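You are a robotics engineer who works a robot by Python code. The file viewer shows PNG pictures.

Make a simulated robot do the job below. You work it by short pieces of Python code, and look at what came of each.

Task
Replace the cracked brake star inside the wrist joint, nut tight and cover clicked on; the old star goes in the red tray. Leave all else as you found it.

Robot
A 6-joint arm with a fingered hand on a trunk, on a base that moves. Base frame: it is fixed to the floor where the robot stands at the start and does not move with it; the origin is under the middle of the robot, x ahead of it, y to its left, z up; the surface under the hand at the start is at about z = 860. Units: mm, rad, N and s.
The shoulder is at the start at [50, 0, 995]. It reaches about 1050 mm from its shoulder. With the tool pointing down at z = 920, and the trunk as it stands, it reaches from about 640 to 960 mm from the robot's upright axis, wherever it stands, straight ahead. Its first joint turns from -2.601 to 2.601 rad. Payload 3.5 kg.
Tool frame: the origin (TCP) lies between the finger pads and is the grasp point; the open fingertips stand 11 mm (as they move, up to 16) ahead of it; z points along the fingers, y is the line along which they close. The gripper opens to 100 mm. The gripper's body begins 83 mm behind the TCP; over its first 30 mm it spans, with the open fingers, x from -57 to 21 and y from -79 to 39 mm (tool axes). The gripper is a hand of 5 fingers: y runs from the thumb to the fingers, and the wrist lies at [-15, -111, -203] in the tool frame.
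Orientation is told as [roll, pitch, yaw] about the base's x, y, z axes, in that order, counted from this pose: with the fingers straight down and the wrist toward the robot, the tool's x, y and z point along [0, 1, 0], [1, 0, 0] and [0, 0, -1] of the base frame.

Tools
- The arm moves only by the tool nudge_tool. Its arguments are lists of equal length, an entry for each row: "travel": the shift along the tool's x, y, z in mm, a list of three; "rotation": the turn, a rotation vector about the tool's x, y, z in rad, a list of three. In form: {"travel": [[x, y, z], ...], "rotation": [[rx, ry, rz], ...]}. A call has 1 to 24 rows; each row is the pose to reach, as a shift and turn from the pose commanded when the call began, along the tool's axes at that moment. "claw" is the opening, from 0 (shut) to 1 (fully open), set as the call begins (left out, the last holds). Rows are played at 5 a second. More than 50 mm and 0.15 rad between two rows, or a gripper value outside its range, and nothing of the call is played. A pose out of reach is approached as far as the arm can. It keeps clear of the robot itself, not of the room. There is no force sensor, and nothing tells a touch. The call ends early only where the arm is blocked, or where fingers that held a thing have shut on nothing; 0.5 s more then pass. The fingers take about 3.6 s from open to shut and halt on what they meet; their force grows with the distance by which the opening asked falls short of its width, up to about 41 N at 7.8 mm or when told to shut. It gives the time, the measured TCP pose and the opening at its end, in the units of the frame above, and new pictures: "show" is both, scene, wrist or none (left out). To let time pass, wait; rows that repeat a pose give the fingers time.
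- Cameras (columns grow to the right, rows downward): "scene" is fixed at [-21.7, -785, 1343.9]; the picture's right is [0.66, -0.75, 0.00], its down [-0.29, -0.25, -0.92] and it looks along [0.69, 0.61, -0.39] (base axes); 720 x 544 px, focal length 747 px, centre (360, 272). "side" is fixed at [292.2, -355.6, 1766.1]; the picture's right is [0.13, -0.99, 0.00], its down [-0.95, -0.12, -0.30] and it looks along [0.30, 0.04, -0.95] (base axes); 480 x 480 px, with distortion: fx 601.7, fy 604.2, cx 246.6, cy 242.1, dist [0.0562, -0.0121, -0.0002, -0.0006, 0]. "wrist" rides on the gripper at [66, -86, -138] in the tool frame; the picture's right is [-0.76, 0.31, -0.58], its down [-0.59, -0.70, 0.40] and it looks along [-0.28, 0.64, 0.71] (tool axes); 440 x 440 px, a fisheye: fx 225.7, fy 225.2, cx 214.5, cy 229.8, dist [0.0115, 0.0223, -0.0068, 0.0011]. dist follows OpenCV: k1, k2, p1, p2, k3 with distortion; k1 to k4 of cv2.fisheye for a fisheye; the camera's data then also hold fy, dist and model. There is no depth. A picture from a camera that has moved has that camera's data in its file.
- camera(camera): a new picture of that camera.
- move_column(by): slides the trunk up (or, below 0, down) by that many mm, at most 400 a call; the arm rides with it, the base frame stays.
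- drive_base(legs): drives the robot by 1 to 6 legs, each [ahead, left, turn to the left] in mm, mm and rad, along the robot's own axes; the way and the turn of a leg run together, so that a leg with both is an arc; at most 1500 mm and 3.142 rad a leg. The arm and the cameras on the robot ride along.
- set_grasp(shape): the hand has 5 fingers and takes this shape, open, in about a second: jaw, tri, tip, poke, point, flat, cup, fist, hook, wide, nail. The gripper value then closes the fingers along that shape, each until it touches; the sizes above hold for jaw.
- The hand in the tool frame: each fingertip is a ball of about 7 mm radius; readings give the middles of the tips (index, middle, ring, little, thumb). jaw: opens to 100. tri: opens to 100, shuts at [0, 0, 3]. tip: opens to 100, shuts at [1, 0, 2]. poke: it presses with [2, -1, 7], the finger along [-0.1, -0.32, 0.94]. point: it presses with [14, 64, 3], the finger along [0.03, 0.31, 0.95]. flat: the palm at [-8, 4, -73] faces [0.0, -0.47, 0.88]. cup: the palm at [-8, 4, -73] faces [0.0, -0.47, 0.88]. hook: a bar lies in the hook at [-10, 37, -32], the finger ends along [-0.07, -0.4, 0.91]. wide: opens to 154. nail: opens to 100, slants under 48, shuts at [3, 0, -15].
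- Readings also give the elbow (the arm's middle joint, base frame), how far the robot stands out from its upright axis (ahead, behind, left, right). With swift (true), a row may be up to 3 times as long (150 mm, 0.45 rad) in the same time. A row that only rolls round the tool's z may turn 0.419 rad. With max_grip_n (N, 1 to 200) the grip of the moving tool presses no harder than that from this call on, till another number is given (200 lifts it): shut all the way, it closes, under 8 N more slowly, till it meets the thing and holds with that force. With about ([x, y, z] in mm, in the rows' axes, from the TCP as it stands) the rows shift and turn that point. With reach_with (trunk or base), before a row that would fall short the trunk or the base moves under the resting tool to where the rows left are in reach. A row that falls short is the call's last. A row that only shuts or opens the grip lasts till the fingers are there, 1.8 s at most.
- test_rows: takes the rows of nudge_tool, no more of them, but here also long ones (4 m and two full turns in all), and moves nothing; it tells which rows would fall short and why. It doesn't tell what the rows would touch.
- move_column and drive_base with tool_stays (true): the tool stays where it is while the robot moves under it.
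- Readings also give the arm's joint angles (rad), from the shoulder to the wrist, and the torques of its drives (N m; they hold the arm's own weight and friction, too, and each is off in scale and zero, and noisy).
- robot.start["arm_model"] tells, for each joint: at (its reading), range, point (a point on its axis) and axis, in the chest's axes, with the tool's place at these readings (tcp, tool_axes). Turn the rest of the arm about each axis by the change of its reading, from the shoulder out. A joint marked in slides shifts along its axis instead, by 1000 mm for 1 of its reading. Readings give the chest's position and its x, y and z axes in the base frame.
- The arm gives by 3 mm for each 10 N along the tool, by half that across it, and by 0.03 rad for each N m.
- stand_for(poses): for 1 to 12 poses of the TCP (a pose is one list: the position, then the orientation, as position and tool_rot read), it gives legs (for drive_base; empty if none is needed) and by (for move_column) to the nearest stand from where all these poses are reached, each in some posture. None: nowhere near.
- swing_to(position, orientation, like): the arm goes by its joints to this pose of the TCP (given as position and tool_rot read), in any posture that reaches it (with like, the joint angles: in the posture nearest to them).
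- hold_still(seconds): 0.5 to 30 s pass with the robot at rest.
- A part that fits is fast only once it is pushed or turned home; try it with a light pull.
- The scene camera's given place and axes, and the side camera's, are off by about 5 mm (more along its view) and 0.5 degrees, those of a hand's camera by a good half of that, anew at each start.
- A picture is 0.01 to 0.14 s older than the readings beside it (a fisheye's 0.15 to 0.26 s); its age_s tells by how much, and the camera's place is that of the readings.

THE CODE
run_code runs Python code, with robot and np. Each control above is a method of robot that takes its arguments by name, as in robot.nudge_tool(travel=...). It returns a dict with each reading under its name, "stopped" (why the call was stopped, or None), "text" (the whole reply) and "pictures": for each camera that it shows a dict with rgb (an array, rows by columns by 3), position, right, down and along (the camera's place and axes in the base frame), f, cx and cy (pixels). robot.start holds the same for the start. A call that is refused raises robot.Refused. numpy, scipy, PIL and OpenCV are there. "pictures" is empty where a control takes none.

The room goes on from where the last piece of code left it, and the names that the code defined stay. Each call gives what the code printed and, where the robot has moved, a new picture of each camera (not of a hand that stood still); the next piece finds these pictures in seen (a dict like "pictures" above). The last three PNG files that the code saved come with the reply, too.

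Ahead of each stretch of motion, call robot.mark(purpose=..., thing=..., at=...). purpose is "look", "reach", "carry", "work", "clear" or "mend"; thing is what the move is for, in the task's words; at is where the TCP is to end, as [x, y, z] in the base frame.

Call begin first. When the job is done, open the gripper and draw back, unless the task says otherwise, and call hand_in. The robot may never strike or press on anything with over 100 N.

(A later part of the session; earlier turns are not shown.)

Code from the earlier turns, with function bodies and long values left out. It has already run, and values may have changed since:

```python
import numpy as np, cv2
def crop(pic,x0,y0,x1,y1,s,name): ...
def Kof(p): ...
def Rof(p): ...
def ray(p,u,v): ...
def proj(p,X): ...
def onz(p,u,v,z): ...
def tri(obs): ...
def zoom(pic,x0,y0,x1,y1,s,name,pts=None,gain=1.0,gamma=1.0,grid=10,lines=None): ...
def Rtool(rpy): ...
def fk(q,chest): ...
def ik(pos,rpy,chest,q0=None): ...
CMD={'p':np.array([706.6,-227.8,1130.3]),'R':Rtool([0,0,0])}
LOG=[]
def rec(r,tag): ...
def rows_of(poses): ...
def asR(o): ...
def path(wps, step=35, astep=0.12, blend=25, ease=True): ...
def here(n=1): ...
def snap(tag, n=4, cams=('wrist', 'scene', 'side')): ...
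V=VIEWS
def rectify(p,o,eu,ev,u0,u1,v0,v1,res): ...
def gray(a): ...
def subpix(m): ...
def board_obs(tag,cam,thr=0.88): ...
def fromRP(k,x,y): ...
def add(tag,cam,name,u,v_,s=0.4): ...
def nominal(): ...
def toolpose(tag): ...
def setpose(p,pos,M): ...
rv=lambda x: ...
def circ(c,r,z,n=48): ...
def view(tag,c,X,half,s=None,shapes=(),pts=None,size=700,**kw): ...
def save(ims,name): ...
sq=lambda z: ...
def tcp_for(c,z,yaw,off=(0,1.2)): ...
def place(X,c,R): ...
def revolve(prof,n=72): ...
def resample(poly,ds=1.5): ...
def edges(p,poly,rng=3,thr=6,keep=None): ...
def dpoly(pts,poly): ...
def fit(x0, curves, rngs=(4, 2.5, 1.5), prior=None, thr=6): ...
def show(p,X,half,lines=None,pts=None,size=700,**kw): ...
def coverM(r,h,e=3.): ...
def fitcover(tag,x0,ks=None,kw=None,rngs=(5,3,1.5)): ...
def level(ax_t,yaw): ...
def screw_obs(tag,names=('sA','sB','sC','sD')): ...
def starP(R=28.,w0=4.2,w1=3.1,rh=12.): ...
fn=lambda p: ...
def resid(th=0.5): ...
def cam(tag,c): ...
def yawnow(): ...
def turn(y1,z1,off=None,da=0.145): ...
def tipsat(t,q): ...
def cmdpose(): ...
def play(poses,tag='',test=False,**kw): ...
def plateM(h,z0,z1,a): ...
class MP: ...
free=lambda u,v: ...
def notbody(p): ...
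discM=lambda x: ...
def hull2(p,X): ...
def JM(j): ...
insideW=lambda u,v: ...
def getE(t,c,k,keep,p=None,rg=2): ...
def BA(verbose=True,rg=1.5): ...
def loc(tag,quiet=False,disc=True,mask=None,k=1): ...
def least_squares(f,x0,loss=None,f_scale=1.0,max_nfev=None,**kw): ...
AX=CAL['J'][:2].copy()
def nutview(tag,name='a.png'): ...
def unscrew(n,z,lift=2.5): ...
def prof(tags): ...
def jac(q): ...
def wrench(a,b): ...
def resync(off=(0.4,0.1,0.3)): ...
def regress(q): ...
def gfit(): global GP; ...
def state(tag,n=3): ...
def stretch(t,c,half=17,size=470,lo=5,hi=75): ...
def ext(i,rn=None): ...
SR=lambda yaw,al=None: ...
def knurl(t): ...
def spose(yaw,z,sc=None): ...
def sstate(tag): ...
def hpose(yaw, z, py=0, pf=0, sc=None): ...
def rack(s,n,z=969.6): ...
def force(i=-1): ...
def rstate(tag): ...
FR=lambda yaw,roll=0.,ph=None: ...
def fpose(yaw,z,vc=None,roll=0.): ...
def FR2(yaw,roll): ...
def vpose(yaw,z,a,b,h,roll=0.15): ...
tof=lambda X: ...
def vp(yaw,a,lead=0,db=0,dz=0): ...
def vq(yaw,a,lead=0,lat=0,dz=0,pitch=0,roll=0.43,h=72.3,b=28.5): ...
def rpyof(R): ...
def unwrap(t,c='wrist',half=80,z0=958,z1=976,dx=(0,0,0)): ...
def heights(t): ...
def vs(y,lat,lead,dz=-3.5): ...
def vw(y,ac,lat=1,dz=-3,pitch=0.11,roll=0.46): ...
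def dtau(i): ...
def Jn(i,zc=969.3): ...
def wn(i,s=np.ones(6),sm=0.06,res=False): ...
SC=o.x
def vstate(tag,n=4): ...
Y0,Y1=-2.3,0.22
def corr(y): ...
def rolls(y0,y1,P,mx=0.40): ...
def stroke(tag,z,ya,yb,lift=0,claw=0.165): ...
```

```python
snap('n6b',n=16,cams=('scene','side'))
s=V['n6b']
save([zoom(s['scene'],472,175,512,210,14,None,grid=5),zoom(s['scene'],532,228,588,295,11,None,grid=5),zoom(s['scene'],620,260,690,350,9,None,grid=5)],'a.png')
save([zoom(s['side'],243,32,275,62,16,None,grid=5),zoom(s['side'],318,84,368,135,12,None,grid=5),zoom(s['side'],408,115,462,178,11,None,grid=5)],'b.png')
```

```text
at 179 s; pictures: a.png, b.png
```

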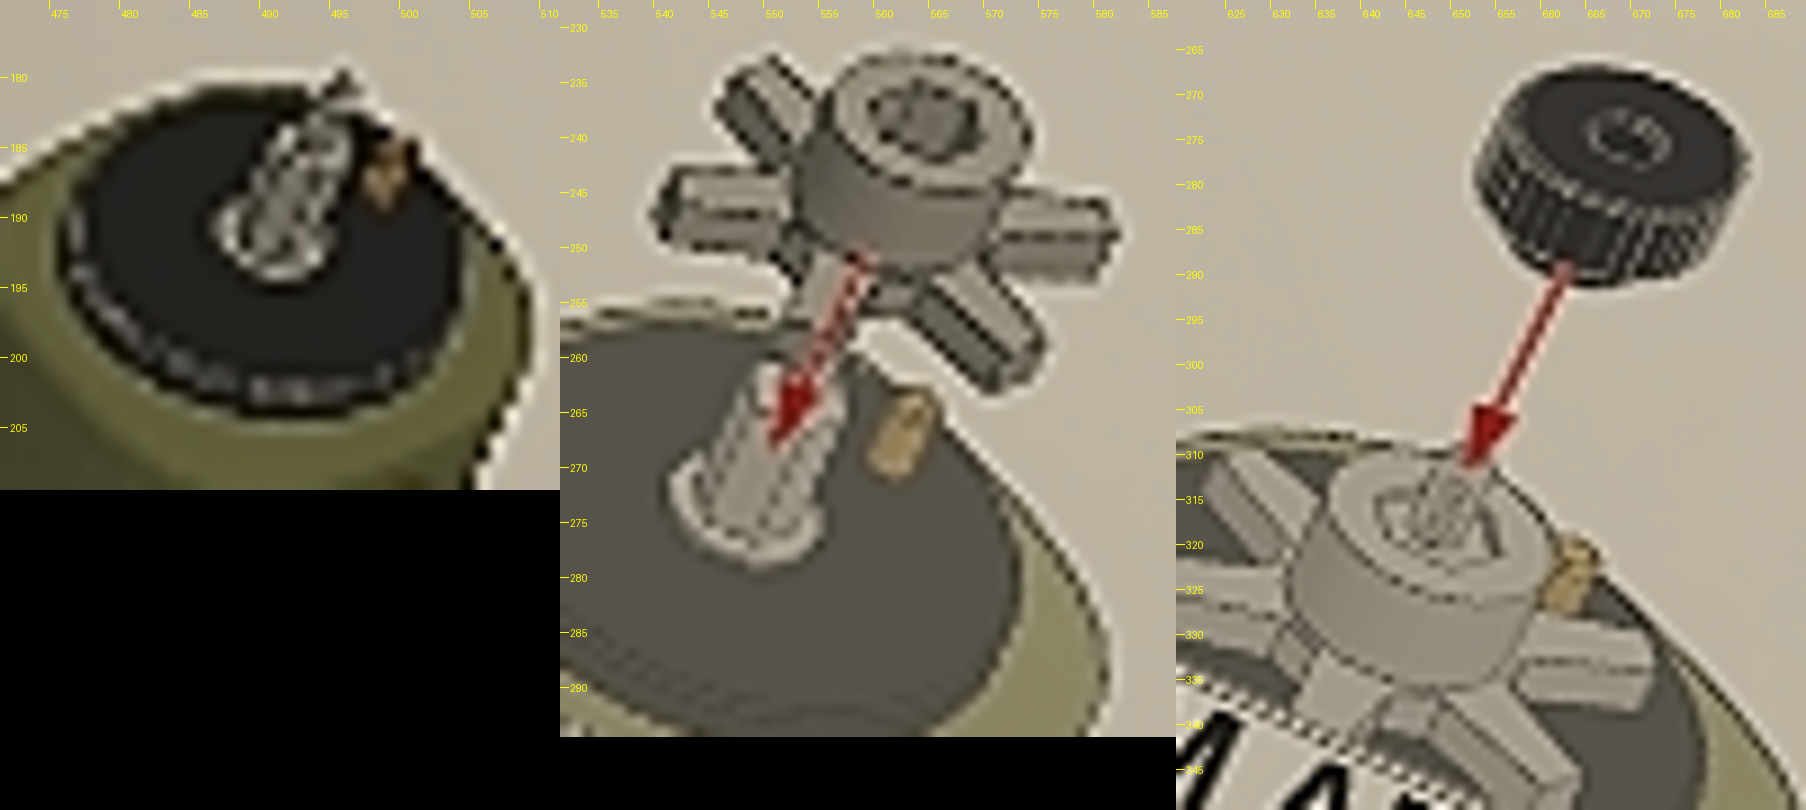

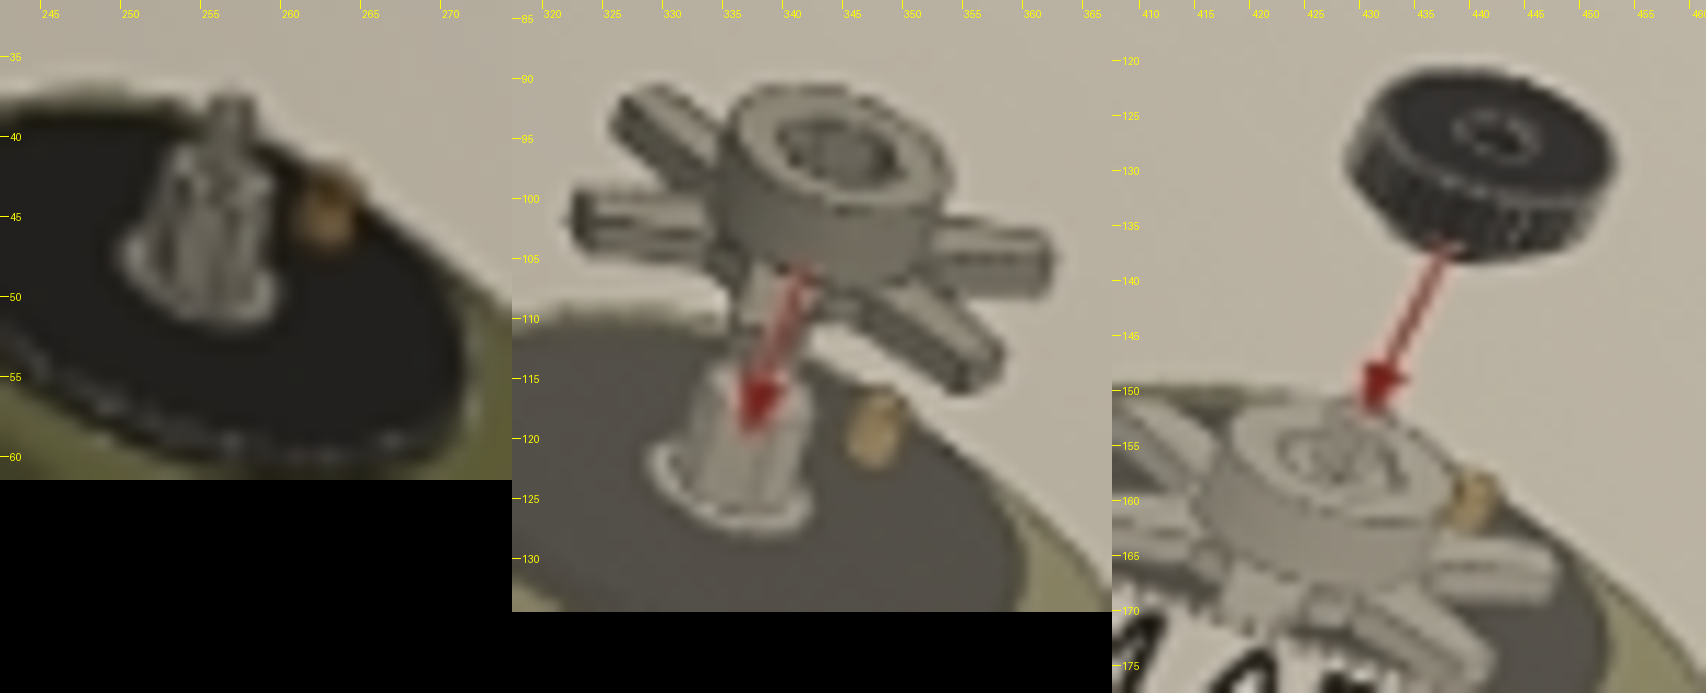

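```python
for tag,z in (('n7',974.8),('n8',975.2),('n9',975.6)):
    stroke(tag,z,Y0,Y1,lift=3.0)
    if LOG[-1]['r']['stopped'] or wn(len(LOG)-1,SC)[2]<1.5: break
```

```text
3, -48.7], [0.7, -24.8, 2.8]] 
  q [0.565, 1.929, 0.0, 0.25, -0.695, -1.951, 1.48] tq [-2.84, 18.69, -0.68, 8.89, -0.66, 0.09, -0.03] chest [-1.3, 238.9, 921.3]
86 n7 t 185.5 stopped None 
  cmd [ 566.148 -219.491  977.8  ] [0.   0.   0.22] 
  pos [564.0, -219.5, 974.4] [-0.004, 0.001, 0.219] d [-2.148 -0.009 -3.4  ] w 15.4 
  tips [[8.9, 15.2, 4.3], [-9.0, 15.2, 3.4], [-23.7, -19.2, -53.6], [-32.1, -17.2, -61.8], [-0.2, -17.2, 2.9]] 
  q [0.883, 1.951, 0.0, 0.213, 0.564, -1.611, -0.977] tq [-2.72, 21.78, -0.55, 13.26, 1.46, 0.88, 0.05] chest [-1.5, 238.7, 921.3]
loc n7 7 140 77 p [ 565.691 -219.644  975.146] -meas [ 1.45  -0.269  0.525] [  0.345  -0.042 -17.605] -cmd [-0.457 -0.153 -2.654] [ -3.424  -0.357 -18.21 ]
nut in tool [0.078 0.481 5.846]
[ 0.82 -0.17  4.77  0.01 -0.   -0.03]
[[ 12  16  15  14  14  11  10   1   0 172 137 164  34   1  16  21  28]
 [ 11  16  16  14  12  10   8   0  62 162 138 168  49  10  20  14  20]
 [ 10  17  16  16  14  12   9   0  55 164 146 134   0  17  30  38  46]
 [ 10   9  10   9   4   5   3   0  83 157 176 110   0  12  21  25  32]
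 [  0   6   1   1   2   4   4   2   0   0  65  85  12  29  42  44  30]
 [  3   7  17  27  14   3   4   8  10   4   0   0  12  27  41  45  51]
 [  0   7  34  54  32  13  10   8  10  10   9  11   8  20  40  39  42]
 [  0   0   0   0   0   0   9   7  10  11  11  11  11   2  33  35  37]
 [ 31   0   5   3   8   6   8   9  10  10   9  10   9   4  32  39  35]
 [ 61   0   8   7   7   7   7   9  10   7   6  18  26  33  32  39  36]
 [ 80   0   0   0   0   0   2   3  21  24  29  23  29  35  27  35  31]
 [ 66  73  48  73  68  66  57  40  32  29  31  23  28  34  22  31  32]
 [ 53 106   0   9  12  15  19  24  27  29  30  22  28  33   6  19  24]
 [ 56  73  54  11  19  23  24  25  28  28  31  21  27  14  67   0   2]
 [ 69  64  59  10  20  23  24  25  28  28  31  19  16  27 202 189 164]
 [ 57  61  47  10  20  23  24  26  28  28  25   7   1 153 164 151 153]
 [ 48  57  73  10  19  23  24  25  26  31  24 122 214 168 153 149 149]
 [ 53  74  38  15  23  24  26  43  25  28   2   1 128 183 156 152 150]
 [ 52  78   0  15  15  21  10  11   1  10  10   3   0 108 187 165 156]
 [ 77  17   0   6   9   9  11  28  32  10  12  12   4   0  79 140 148]
 [ 40   0   0  10  16  30  40  41  40  10  11  12  10   3   9   2 103]
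 [  6  15  35  23  30  45  37  24  18  12  11  10   9  22  20  12  26]
 [ 10  12  21  17  23  10  11  12  13  13  11   8  24  25  24  21  11]
 [  9  11  12  11  11  12  13  12  12  17  23  29  26  22  25  24  20]]
87 back t 188.5 stopped None 
  cmd [ 566.148 -219.491  975.2  ] [ 0.   0.  -2.3] 
  pos [566.4, -219.0, 974.7] [0.007, 0.004, -2.301] d [ 0.252  0.491 -0.5  ] w 32.1 
  tips [[9.6, 22.8, 3.5], [-8.1, 24.3, 4.9], [-23.0, -17.6, -41.0], [-33.3, -16.8, -49.7], [0.0, -23.7, 2.3]] 
  q [0.565, 1.93, 0.0, 0.251, -0.691, -1.951, 1.484] tq [-3.03, 18.73, -0.76, 8.31, -0.65, 0.1, 0.02] chest [-1.3, 238.9, 921.3]
88 n8 t 191.4 stopped None 
  cmd [ 566.148 -219.491  978.2  ] [0.   0.   0.22] 
  pos [564.6, -220.1, 977.0] [-0.005, -0.001, 0.219] d [-1.548 -0.609 -1.2  ] w 16.1 
  tips [[9.2, 15.5, 4.4], [-10.0, 16.1, 3.5], [-23.3, -19.4, -55.0], [-32.3, -17.4, -63.0], [-0.1, -16.1, 2.5]] 
  q [0.885, 1.953, 0.0, 0.213, 0.564, -1.609, -0.977] tq [-2.27, 22.11, -0.67, 14.55, 1.42, 1.13, 0.04] chest [-1.5, 238.7, 921.2]
loc n8 9 140 77 p [ 564.969 -219.995  975.503] -meas [ 0.764  0.236 -1.186] [ -1.144   2.76  -11.476] -cmd [-1.179 -0.503 -2.697] [ -6.439   0.24  -12.701]
nut in tool [0.289 1.267 6.199]
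[ 1.03 -1.13  5.56  0.02 -0.01 -0.04]
[[ 15  18  17  16  16  14  14   9   0 137 155 163 104   0  16  21  22]
 [ 13  18  17  17  15  14  15  10   0 130 155 178   0  19  29  36  36]
 [ 15  17  19  20  18  14  16  10   0 151 161 159   0  18  26  30  37]
 [  1   3   4   3   4   3   3   3   0 148 164 174   2  18  24  19  22]
 [  2   5   1   0   0   2   6   6   0   0   0   0  20  28  40  49  49]
 [  2  11  57  78  44   8   5   7   5   5   3   5   1  28  37  40  42]
 [  3   9  22  30  14   8   6   7   7   8   9   8   6   7  33  33  37]
 [  0   0   0   0   0   0   6   8   8   8   8   7   2  20  25  32  33]
 [  0   8   8   8   9  10   7   8   8   7   2   0  24  26  47  30  32]
 [ 48   1   7   8   8   6   5   4   3   0  24  31  36  38  41  27  32]
 [ 84   0   0   0   0   0  19  35  34  38  38  38  42  32  40  23  28]
 [ 72  58  57  68  68  57  44  30  29  31  33  35  39  32  36  20  26]
 [ 64  60   0   8  12  16  21  26  29  32  33  34  38  27   2   0   1]
 [ 72  83   0  16  19  19  24  31  29  31  33  33  32  13 173 156 131]
 [ 61  74   1  15  19  21  25  31  29  31  34  27  12  61 177 160 164]
 [ 53  69  36  11  19  21  24  30  26  29  20   5 107 180 156 149 150]
 [ 54  77  45  11  17  19  21  30  28  29 105 148 195 159 152 150 150]
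 [ 54  77   6  17  25  43  26  26  38   7   2   0 124 181 156 152 150]
 [ 69  29   0   1   3   2   6   2  16   6   9   3   0 108 187 166 155]
 [ 42   0   1   6   7   9  28  32  30  11  13  11   5   0  78 141 148]
 [ 19   3   0  11  14  35  37  38  38   9  13  12  10   3   9   2 104]
 [ 22  33  35  24  36  44  37  24  20  13  12  10   8  21  20  11  26]
 [ 11  11  19  18  26  10  12  11  12  13  11   8  23  25  24  21  12]
 [ 10  12  13  12  12  14  14  13  12  18  23  29  26  22  24  25  20]]
89 back t 194.6 stopped None 
  cmd [ 566.148 -219.491  975.6  ] [ 0.   0.  -2.3] 
  pos [565.9, -219.9, 974.9] [0.006, 0.001, -2.301] d [-0.248 -0.409 -0.7  ] w 33.1 
  tips [[9.5, 23.2, 4.6], [-8.2, 24.1, 3.8], [-24.1, -15.6, -40.7], [-33.2, -16.4, -50.0], [-0.1, -25.0, 3.3]] 
  q [0.565, 1.93, 0.0, 0.25, -0.696, -1.951, 1.48] tq [-2.81, 19.08, -0.88, 8.65, -0.64, 0.11, -0.07] chest [-1.3, 238.9, 921.3]
90 n9 t 197.5 stopped None 
  cmd [ 566.148 -219.491  978.6  ] [0.   0.   0.22] 
  pos [565.7, -219.6, 975.7] [-0.001, -0.006, 0.222] d [-0.448 -0.109 -2.9  ] w 18.1 
  tips [[9.3, 15.4, 3.8], [-9.1, 15.2, 3.7], [-23.3, -19.2, -54.2], [-31.2, -17.3, -61.7], [-0.1, -16.6, 3.5]] 
  q [0.885, 1.951, 0.0, 0.215, 0.571, -1.613, -0.977] tq [-3.08, 20.87, -0.71, 10.33, 1.53, 0.2, 0.12] chest [-1.1, 237.2, 920.7]
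loc n9 7 140 78 p [ 565.69  -220.262  976.014] -meas [ 0.177 -0.316  0.02 ] [ -8.559   1.062 -18.869] -cmd [-0.458 -0.771 -2.586] [ -7.18   -4.913 -16.913]
nut in tool [0.717 0.582 6.71 ]
[-0.7   1.99  3.61  0.03 -0.02 -0.02]
[[ 10  15  15  15  15  13  13  12   8   0  93 171 127   0  13  18  20]
 [  8  15  16  16  16  15  13  13   9   0 121 189   0  13  27  31  33]
 [ 19  15  17  16  15  14  13  12   9   0 146 164   0  14  23  29  34]
 [ 12  10   8  10   9   7   3   3   2   0 139 153   0  18  22  18  22]
 [ 14   7   5   6   6   5   6   6   4   0   0   0   5  24  38  45  48]
 [  4  13  47  67  30   8   7   6   6   6   4   4   0  40  33  39  41]
 [  0   0   0   0   0   0   7   6   7   7   7   6   0  33  33  30  36]
 [  0   0   0   0   0   3   5   6   7   6   5   4   0  38  24  34  35]
 [ 44   3  11  11  11   8   8   7   6   4   0   0  37  45  24  34  34]
 [ 89   0   0   3   0   0   0   0   0  14  39  40  32  30  23  34  34]
 [ 74  45   0  60  37  58  48  48  44  43  26  27  35  29  19  28  29]
 [ 56  96  44  42  51  37  14  23  25  28  29  24  31  48  10  25  27]
 [ 52  76  40   4  16  19  23  24  30  29  32  27  39  35   0   1   1]
 [ 51  65  58   7  21  23  24  25  27  28  31  31  29   9 182 158  98]
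 [ 70  57  54   9  19  22  25  26  27  29  29  20   5 145 169 160 167]
 [ 60  54  78   9  19  21  23  25  28  24  15  18 144 170 153 150 150]
 [ 48  54  82   9  20  22  33  24  29  39  93 196 179 157 151 150 149]
 [ 50  72  35   5  16  19  14  25  19  25   0   1 111 175 158 152 150]
 [ 52  71   0   8  14  14  15  15   7   6   6   3   0 108 188 165 158]
 [ 70  20   0   9  10  15  28  40  28  10  10  11   4   0  79 141 148]
 [ 46   0   0   0   9  25  35  35  34   9  10  10   9   3   9   2 104]
 [  7  24  34  24  26  39  32  21  17  11  10   9   8  21  20  12  26]
 [  5  10  18  17  24  10   9  10  12  11   9   7  24  25  25  21  11]
 [  7  10  10  10  10  11  11  11  10  18  23  30  27  22  24  25  20]]
at 197 s; pictures: scene, wrist, side, a.png
```

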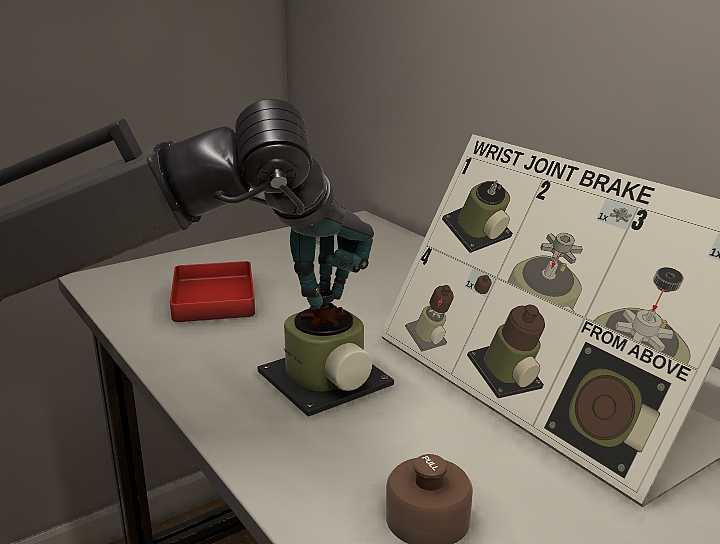

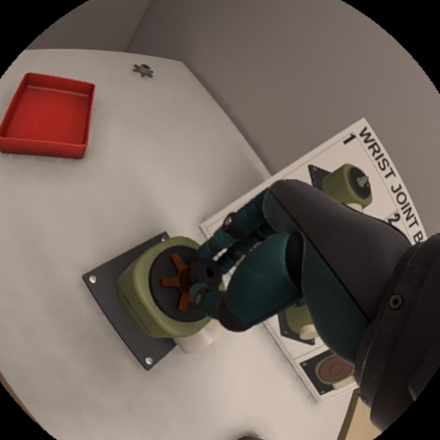

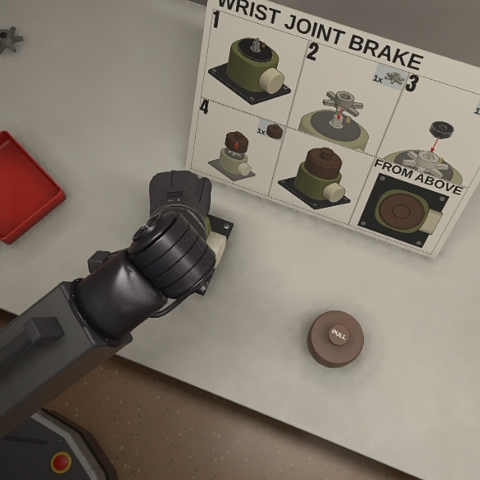

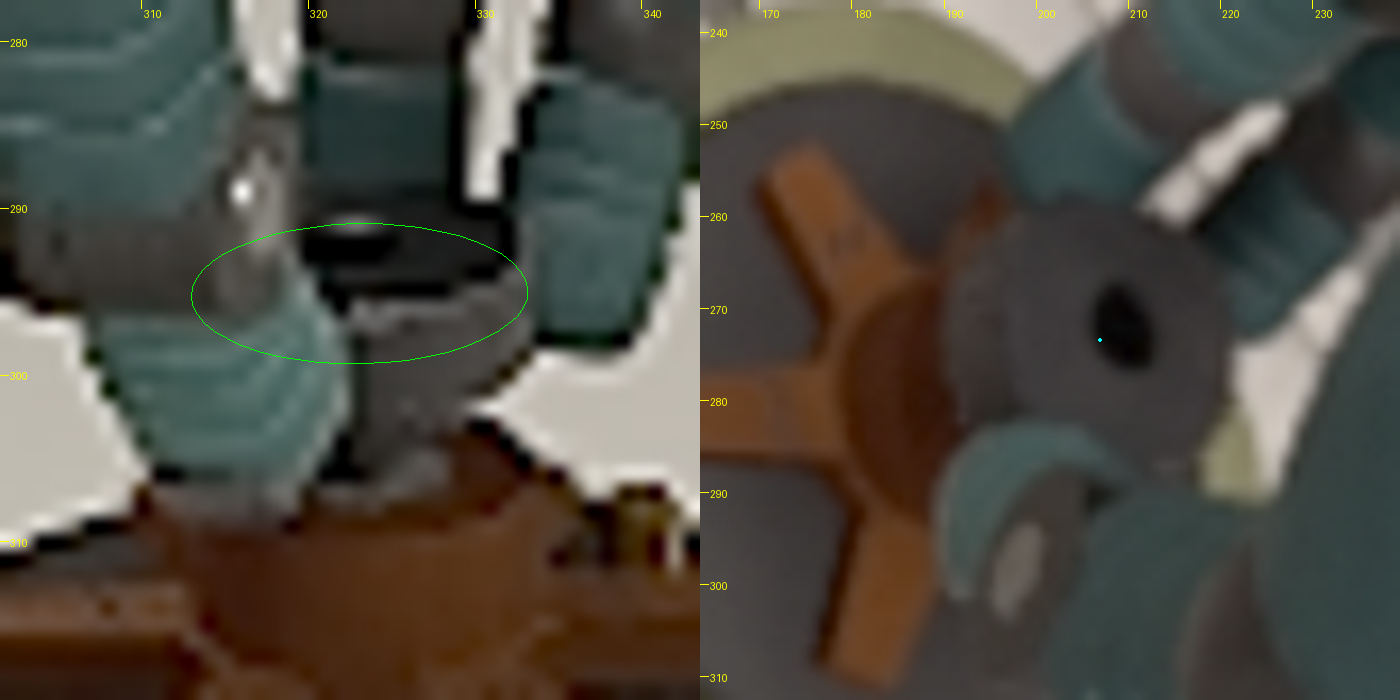

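```python
ims=[]
for t in ('start','over2','cover_grip'):
    p,R=toolpose(t); tp=np.array(V[t]['r']['fingertips']); X=p+R@tp[4]
    ims.append(view(t,'scene',p+[0,0,25],75,gamma=0.7,size=620,shapes=[np.array([X,X+[0,0,40]])])); print(t,V[t]['r']['tool_rot'],V[t]['r']['grip_width'])
save(ims,'a.png')
```

```text
start [0.001, -0.001, 0.0] 99.9
over2 [-0.001, 0.0, -0.703] 55.7
cover_grip [-0.003, 0.0, -0.703] 14.4
at 197 s; pictures: a.png
```

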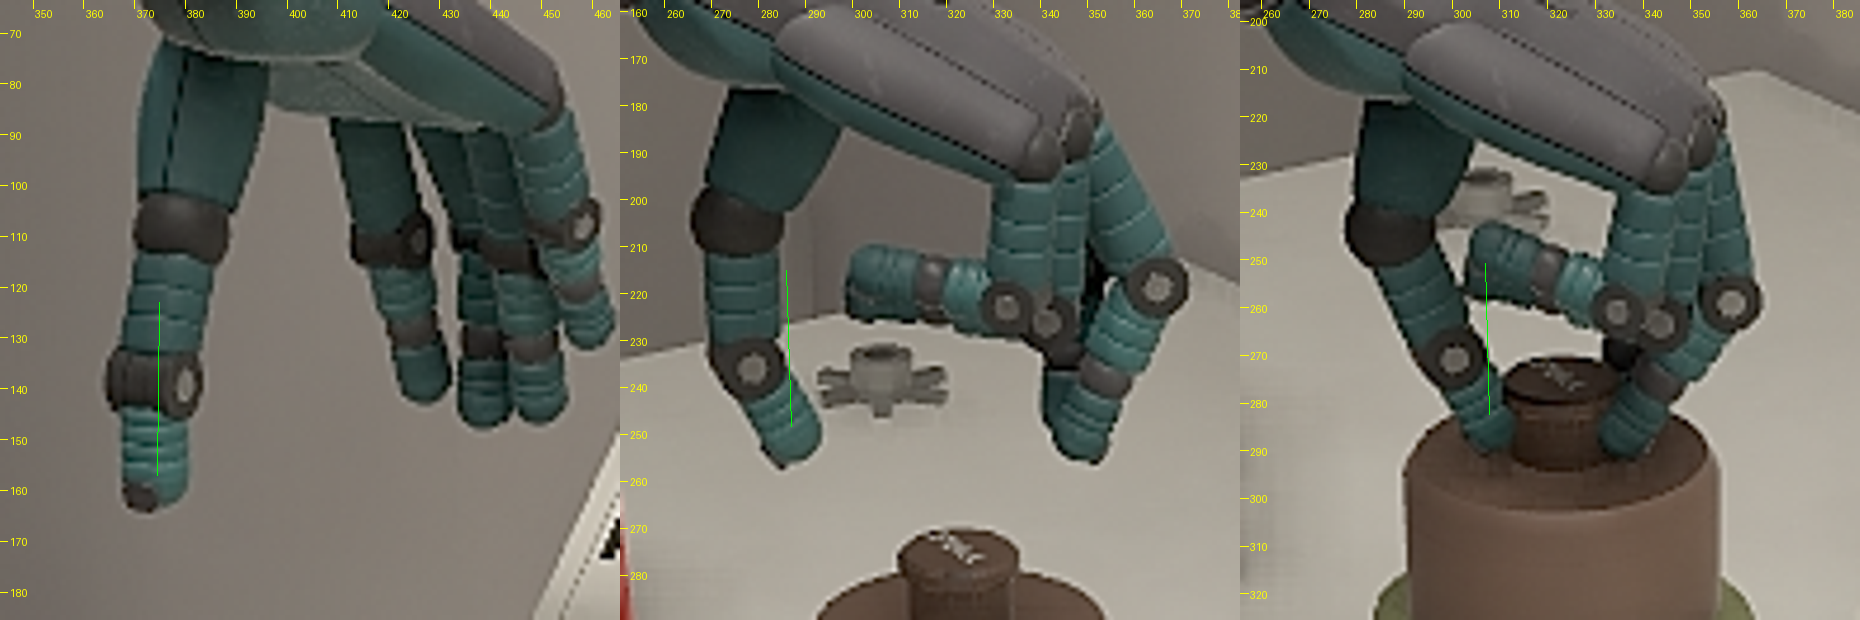

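```python
TT=np.array([0,-57.2,3.0])
def thumb_at(az,rad,z,yaw): return (np.array([AX[0]+rad*np.cos(az),AX[1]+rad*np.sin(az),z])-Rtool([0,0,yaw])@TT,asR(yaw))
YO=-1.1
ps=[]; n=14
for k in range(1,n+1):
    t=k/n; y=Y1+(YO-Y1)*np.interp(k,[0,2,3,12,14],[0,0.01,0.06,0.96,1]); o=np.interp(k,[0,3,14],[0,0,29])
    ps.append((np.array([*AX,np.interp(k,[0,2],[978.6,976.3])])+Rtool([0,0,y])@[0,o,0],asR(y)))
ps+=[thumb_at(YO+np.pi,24,973.3,YO)]
robot.mark(purpose='work',thing='nut',at=thumb_at(YO+np.pi,24,974.5,YO)[0].tolist())
r=play(ps,'thumb out',claw=1.0)
snap('o0',n=4); loc('o0'); nutview('o0'); print(gray(V['o0']['scene']['rgb'])[284:308,312:336].round().astype(int))
```

```text
91 thumb out t 200.9 stopped None 
  cmd [ 581.207 -249.079  976.3  ] [ 0.   0.  -1.1] 
  pos [579.4, -250.2, 974.7] [0.002, 0.002, -1.095] d [-1.807 -1.121 -1.6  ] w 100.3 
  tips [[9.3, 55.0, -0.6], [-7.9, 57.8, 3.5], [-23.3, -16.8, -41.3], [-33.0, -16.3, -48.4], [-0.3, -58.4, 3.0]] 
  q [0.707, 1.969, 0.0, 0.185, -0.236, -1.368, 0.368] tq [-2.48, 17.76, -0.87, 10.64, -0.02, 0.83, -0.04] chest [-1.3, 237.7, 920.8]
loc o0 18 144 101 p [ 580.205 -247.475  975.809] -meas [0.492 2.264 0.572] [-0.137  0.594 -2.872] -cmd [-1.003  1.604 -0.491] [ 2.731 -0.379  1.948]
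[[141 142 142 143 144 144 144 144 144 144 144 144 143 143 143 143 143 143 143 143 143 142 143 143]
 [142 143 143 143 144 143 143 143 142 143 143 143 143 143 142 142 143 143 142 143 143 143 143 143]
 [143 143 142 143 142 143 142 143 143 142 144 143 143 142 143 143 143 143 144 143 144 144 144 143]
 [143 143 144 143 144 143 143 144 148 152 156 159 158 154 151 149 145 144 143 142 144 144 144 144]
 [145 144 145 149 155 165 179 186 164 133 107 111 110 132 164 158 181 167 153 145 144 144 143 144]
 [143 145 157 182 133 106   0   0   0   0   0   0   0   0   0   0   0  56 170 180 159 145 143 144]
 [148 165 174   1   0   1   8  13  14  15  17  18  19  17  16  14  11   1   0   0 138 166 147 143]
 [163 136   0   3  13  15  17  16  16  13   6   4   1   7  18  17  17  16  14   6   0 118 162 145]
 [151  17   1  15  17  16  16  14  40   4   0   1   1   0   8  19  18  18  18  16   2  18 149 150]
 [164   0  10  16  18  16  17  16  30   0   0   0   0  10  17  18  17  18  17  16   5  26 155 151]
 [166   0   8  17  17  16  17  18  18  22  23  25  24  21  17  17  18  16  14  11  37  11 159 152]
 [167   0   2   9  15  17  17  19  18  19  18  16  17  22  18  18  16  18  34  39  32   6 159 152]
 [167   0  11  14  16   9   7   8   9  22  34  35  36   9   9   8  24  34  31  24  33  21 159 153]
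 [168   0  15  14  21  22  24  23  19  37  51  37  41  19  38  32  34  32  26  25  28  27 159 154]
 [168   0  16  14  21  20  21  22  24  22  21  22  24  27  28  28  29  31  33  25  37  23 160 154]
 [159   0   8  14  22  20  22  22  23  24  25  25  27  28  28  29  29  29  32  31  30  13 152 153]
 [172 100   0   5  20  21  22  22  23  23  24  25  25  28  28  28  29  28  30  21   5 143 166 152]
 [151 177  99   0   4  15  22  22  23  23  25  26  25  27  28  29  30  25  17  17 142 168 153 150]
 [148 154 173 183 101  25  23  24  26  25  27  27  27  28  30  31  34  38  94 197 179 158 150 149]
 [149 161 190 110   0   9  14   8  14  17  22  17  20  24  19  26  16   1   1   1 111 174 156 151]
 [159 162  17   0   4  11   3   1   6  14  22  21  21  21  21  19   8   4   7   2   0 108 186 164]
 [174  99   1   7  11  10  12  37  34   9  15  12  18  21  14  25  25   4   9   7   3   0  86 140]
 [  4   4   5  12  11  12  21  38  37  18  26  28  27  22  28  27  32   5   8   8   8   2  30   9]
 [ 21  16  14  11   9  12  16  38  35  41  35  32  28  29  26  16  13   6   9   8   6  13  42   8]]
at 201 s; pictures: scene, wrist, side, a.png
```

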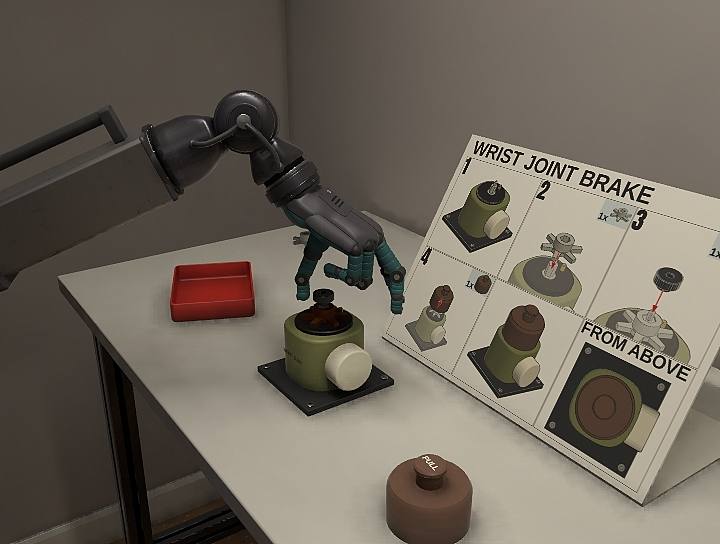

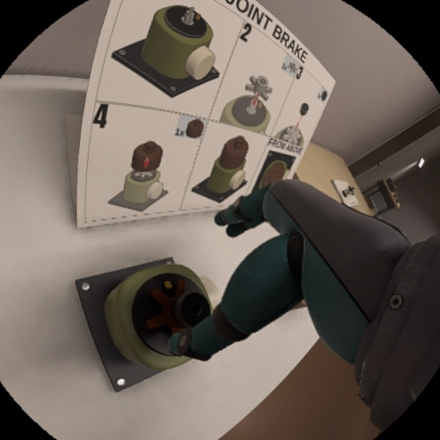

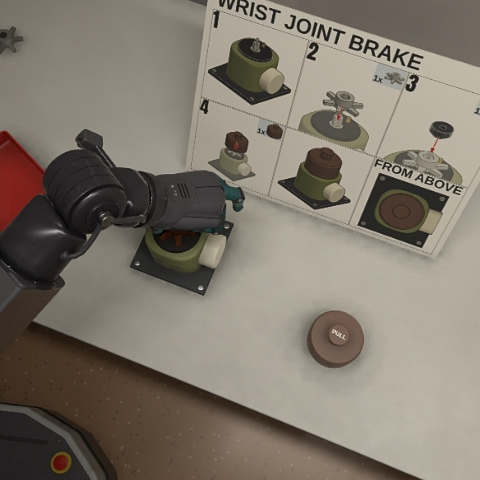

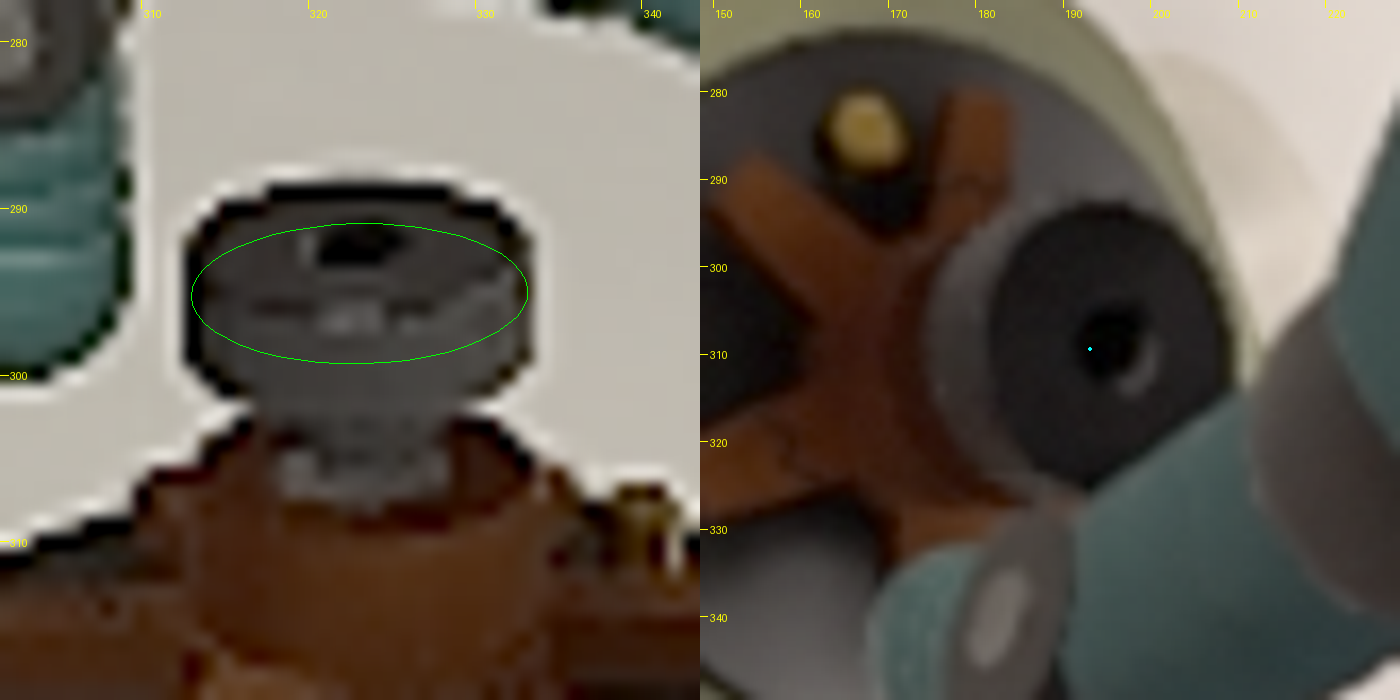

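```python
def toprim(tag,cols):
    g=gray(V[tag]['scene']['rgb']); out=[]
    for u in cols:
        c=g[274:298,u]; v=np.nan
        for k in range(len(c)-2,0,-1):
            if c[k]>=80>c[k+1] and max(c[k],c[k-1])>135: v=274+k+(c[k]-80)/(c[k]-c[k+1])
            if not np.isnan(v) and c[k+1:k+7].max()<80: break
            v=np.nan
        out.append(v)
    return np.array(out)
def rise(tag):
    cols=range(316,331); d=toprim('over_nut',cols)-toprim(tag,cols); sc_=cam(tag,'scene'); k=proj(sc_,[[*AX,973]])[0,1]-proj(sc_,[[*AX,974]])[0,1]
    print(tag,'rise %.2f mm'%(np.nanmean(d)/k),'n',np.isfinite(d).sum(),'sd %.2f'%(np.nanstd(d)/k)); return np.nanmean(d)/k
for t in ('s0','f0','o0'): rise(t)
def orbit(az0,daz,z0,z1,yaw,rad=15.0,step=np.pi/6):
    n=int(round(abs(daz)/step)); s=np.sign(daz)
    return [thumb_at(az0+s*0.1,17.5,z0,yaw)]+[thumb_at(az0+daz*k/n,rad,z0+(z1-z0)*k/n,yaw) for k in range(1,n+1)]
ps=orbit(YO+np.pi,2*np.pi,973.5,974.8,YO)+[thumb_at(YO+np.pi+0.2,23,974.8,YO)]
r=play(ps,'orbit')
snap('o1',n=4); nutview('o1'); rise('o1')
```

```text
s0 rise 0.05 mm n 11 sd 0.05
f0 rise 0.01 mm n 12 sd 0.05
o0 rise 3.03 mm n 15 sd 0.29
92 orbit t 204.1 stopped None 
  cmd [ 577.797 -252.452  977.8  ] [ 0.   0.  -1.1] 
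  pos [577.5, -251.0, 978.0] [0.004, 0.002, -1.099] d [-0.297  1.452  0.2  ] w 99.2 
  tips [[9.3, 55.0, -0.6], [-7.9, 57.8, 3.5], [-23.3, -16.8, -41.3], [-33.0, -16.3, -48.4], [-1.2, -57.1, 3.0]] 
  q [0.714, 1.972, 0.0, 0.185, -0.234, -1.37, 0.368] tq [-2.72, 17.93, -0.44, 10.75, -0.05, 0.71, -0.02] chest [-1.3, 237.7, 920.8]
o1 rise 3.41 mm n 15 sd 0.31
at 204 s; pictures: scene, wrist, side, a.png
```

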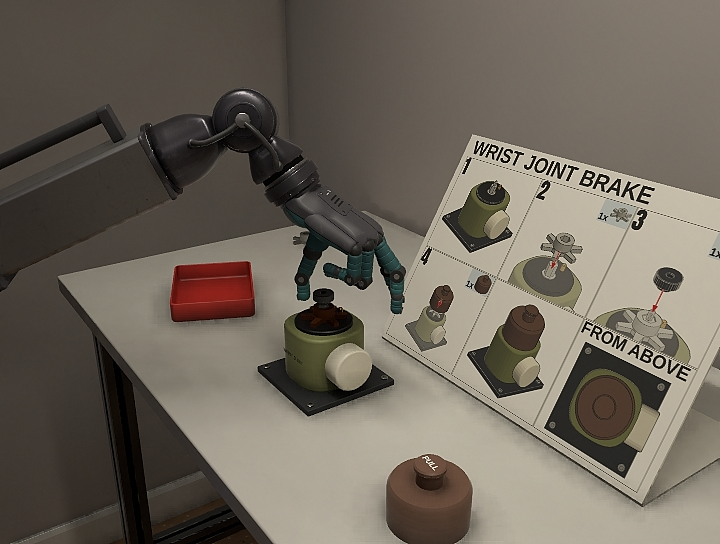

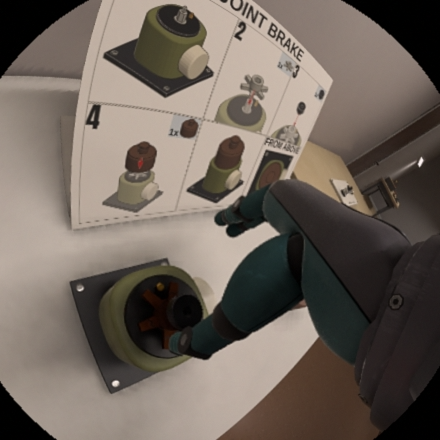

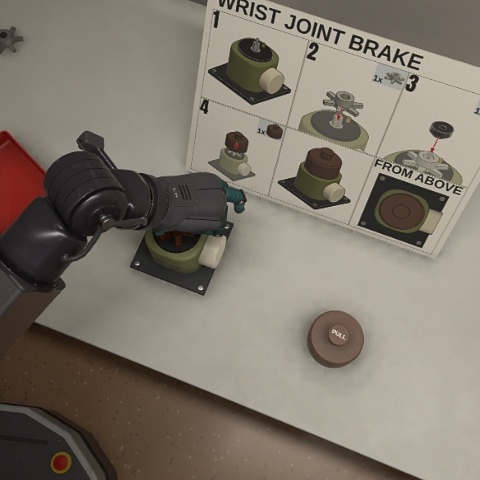

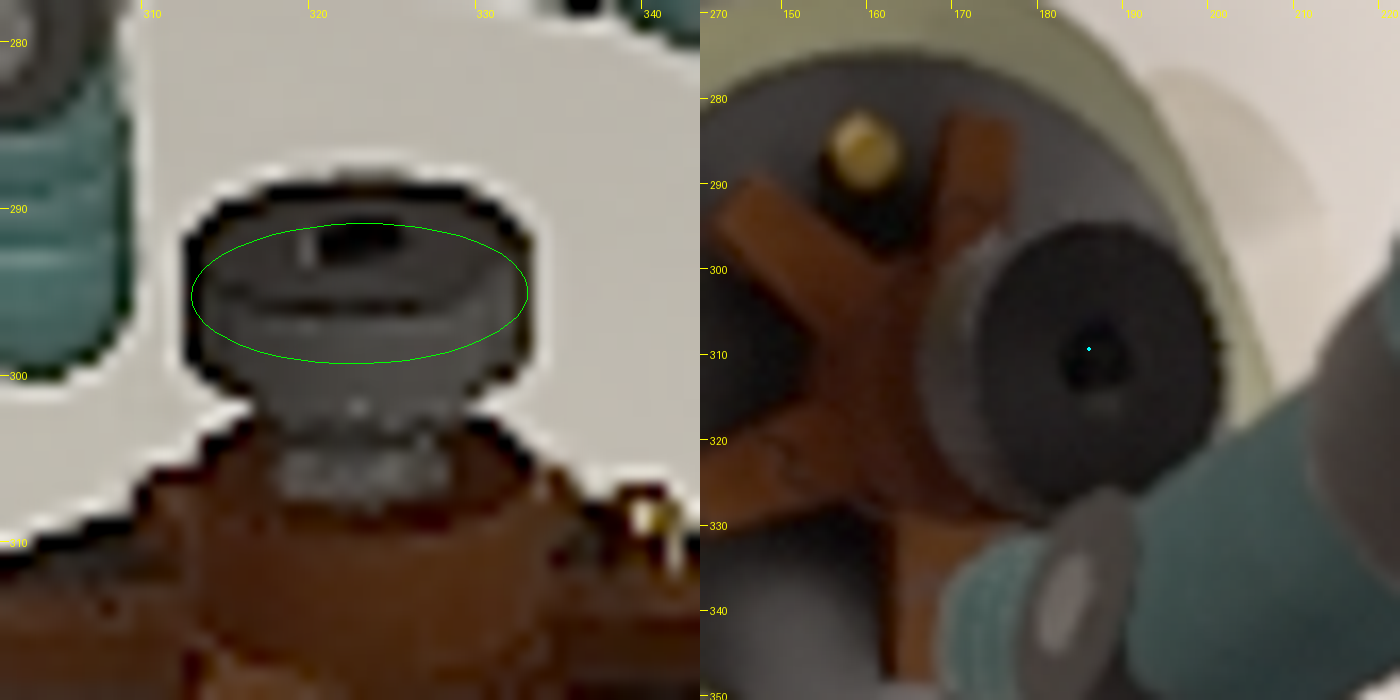

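```python
ps=orbit(YO+np.pi+0.2,2*np.pi-0.2,973.5,974.5,YO,rad=11.5)+[thumb_at(YO+np.pi+0.2,23,974.8,YO)]
r=play(ps,'orbit')
snap('o2',n=4); nutview('o2'); rise('o2')
```

```text
93 orbit t 207.5 stopped None 
  cmd [ 577.797 -252.452  977.8  ] [ 0.   0.  -1.1] 
  pos [577.1, -253.8, 978.2] [0.004, 0.002, -1.099] d [-0.697 -1.348  0.4  ] w 100.2 
  tips [[9.3, 55.0, -0.6], [-7.9, 57.8, 3.5], [-23.3, -16.8, -41.3], [-33.0, -16.3, -48.4], [-1.2, -57.1, 3.0]] 
  q [0.714, 1.972, 0.0, 0.185, -0.234, -1.37, 0.367] tq [-2.82, 18.28, -0.71, 11.03, -0.06, 0.71, 0.02] chest [-1.4, 237.6, 920.8]
o2 rise 3.85 mm n 15 sd 0.12
at 208 s; pictures: scene, wrist, side, a.png
```

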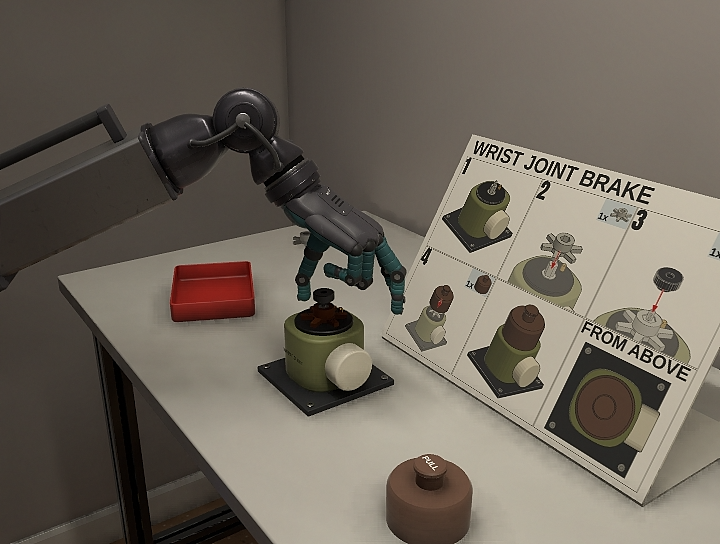

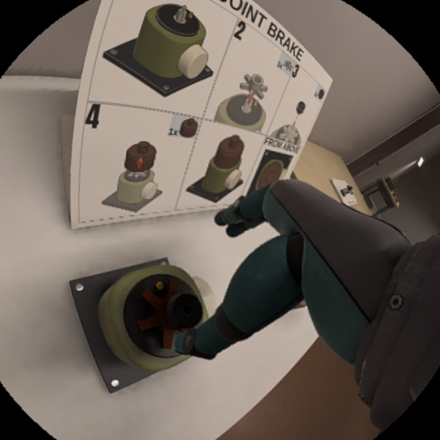

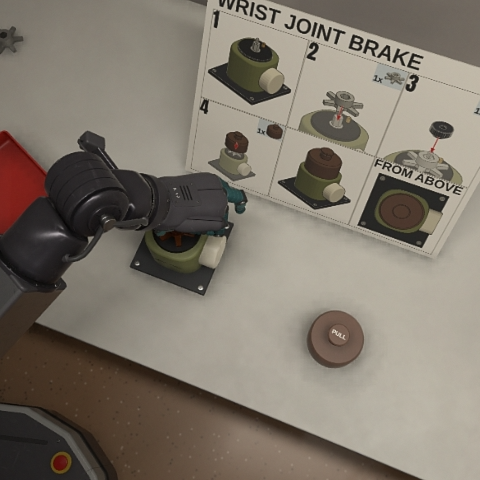

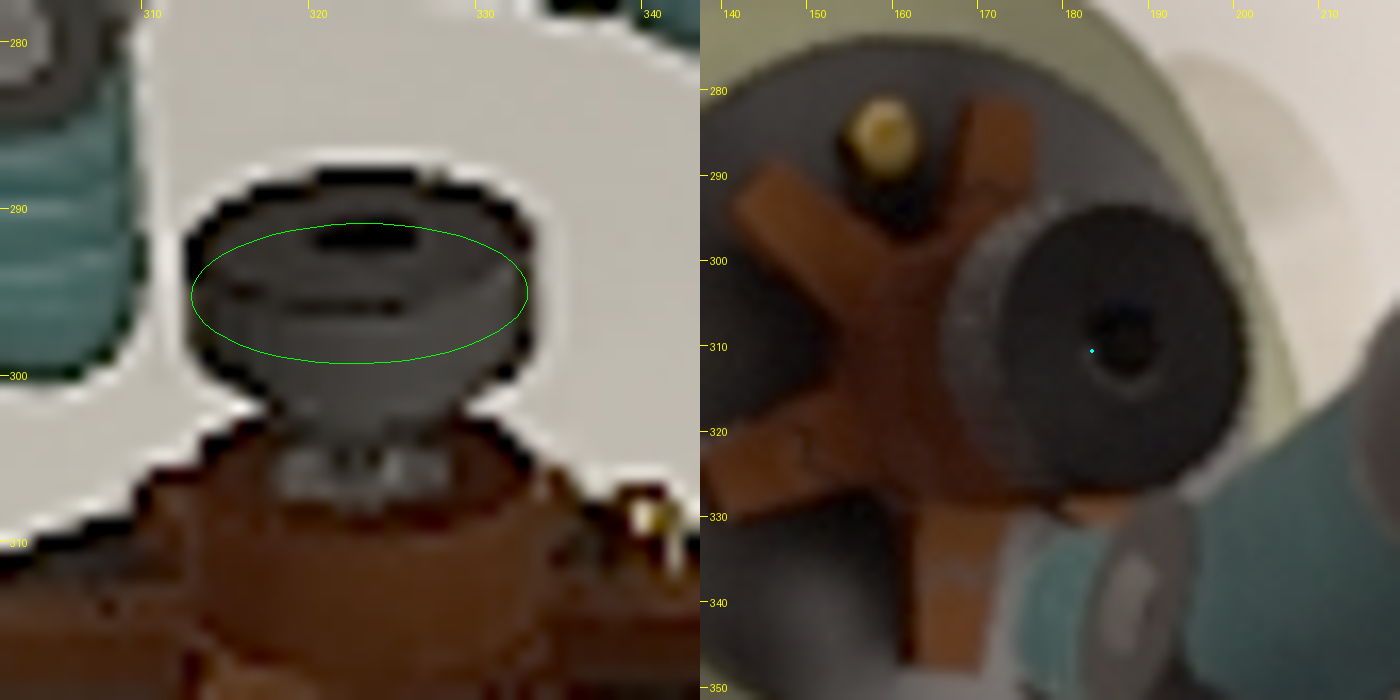

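```python
P=np.array([*AX,977.2]); p0=CMD['p'].copy(); n=11
ps=[(p0+(P-p0)*min(k/6,1),asR(YO+(Y0-YO)*np.interp(k,[0,1,10,11],[0,0.05,0.96,1]))) for k in range(1,n+1)]
robot.mark(purpose='work',thing='nut',at=[*AX,980])
play(ps,'regrip',claw=0.33)
r=play(here(1)+rolls(Y0,Y1-0.13,P)+[(P+[0,0,3.5],asR(Y1))],'n10',claw=0.165)
if r['stopped']: resync()
tag='n10'; snap(tag,n=5); p,R=loc(tag); print(wn(len(LOG)-1,SC).round(2)); nutview(tag); rise(tag)
```

```text
94 regrip t 210.2 stopped None 
  cmd [ 566.148 -219.491  977.2  ] [ 0.   0.  -2.3] 
  pos [565.7, -219.0, 975.9] [0.0, 0.0, -2.302] d [-0.448  0.491 -1.3  ] w 34.1 
  tips [[8.6, 23.1, 3.6], [-9.1, 24.0, 3.9], [-24.5, -16.8, -40.8], [-32.4, -14.2, -48.9], [-0.3, -24.4, 3.4]] 
  q [0.565, 1.932, 0.0, 0.251, -0.695, -1.957, 1.478] tq [-2.96, 18.93, -0.71, 9.6, -0.5, 0.1, 0.04] chest [-2.0, 238.2, 921.4]
95 n10 t 213.5 stopped None 
  cmd [ 566.148 -219.491  980.7  ] [0.   0.   0.22] 
  pos [565.3, -220.6, 979.0] [0.0, 0.001, 0.223] d [-0.848 -1.109 -1.7  ] w 18.3 
  tips [[8.3, 16.1, 2.7], [-10.0, 15.5, 4.1], [-22.7, -18.8, -54.4], [-32.1, -17.2, -62.4], [-0.2, -16.2, 2.6]] 
  q [0.883, 1.957, 0.0, 0.216, 0.565, -1.62, -0.974] tq [-2.22, 19.33, -0.18, 10.74, 0.97, 0.39, 0.02] chest [-2.2, 238.0, 921.4]
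loc n10 9 137 79 p [ 565.603 -220.622  979.66 ] -meas [ 0.643 -0.081  0.365] [ -4.886  -3.254 -14.461] -cmd [-0.545 -1.131 -1.04 ] [ -5.197  -2.476 -11.846]
[-0.63  0.17  1.25  0.02 -0.01 -0.02]
n10 rise 12.87 mm n 5 sd 4.35
at 213 s; pictures: scene, wrist, side, a.png
```

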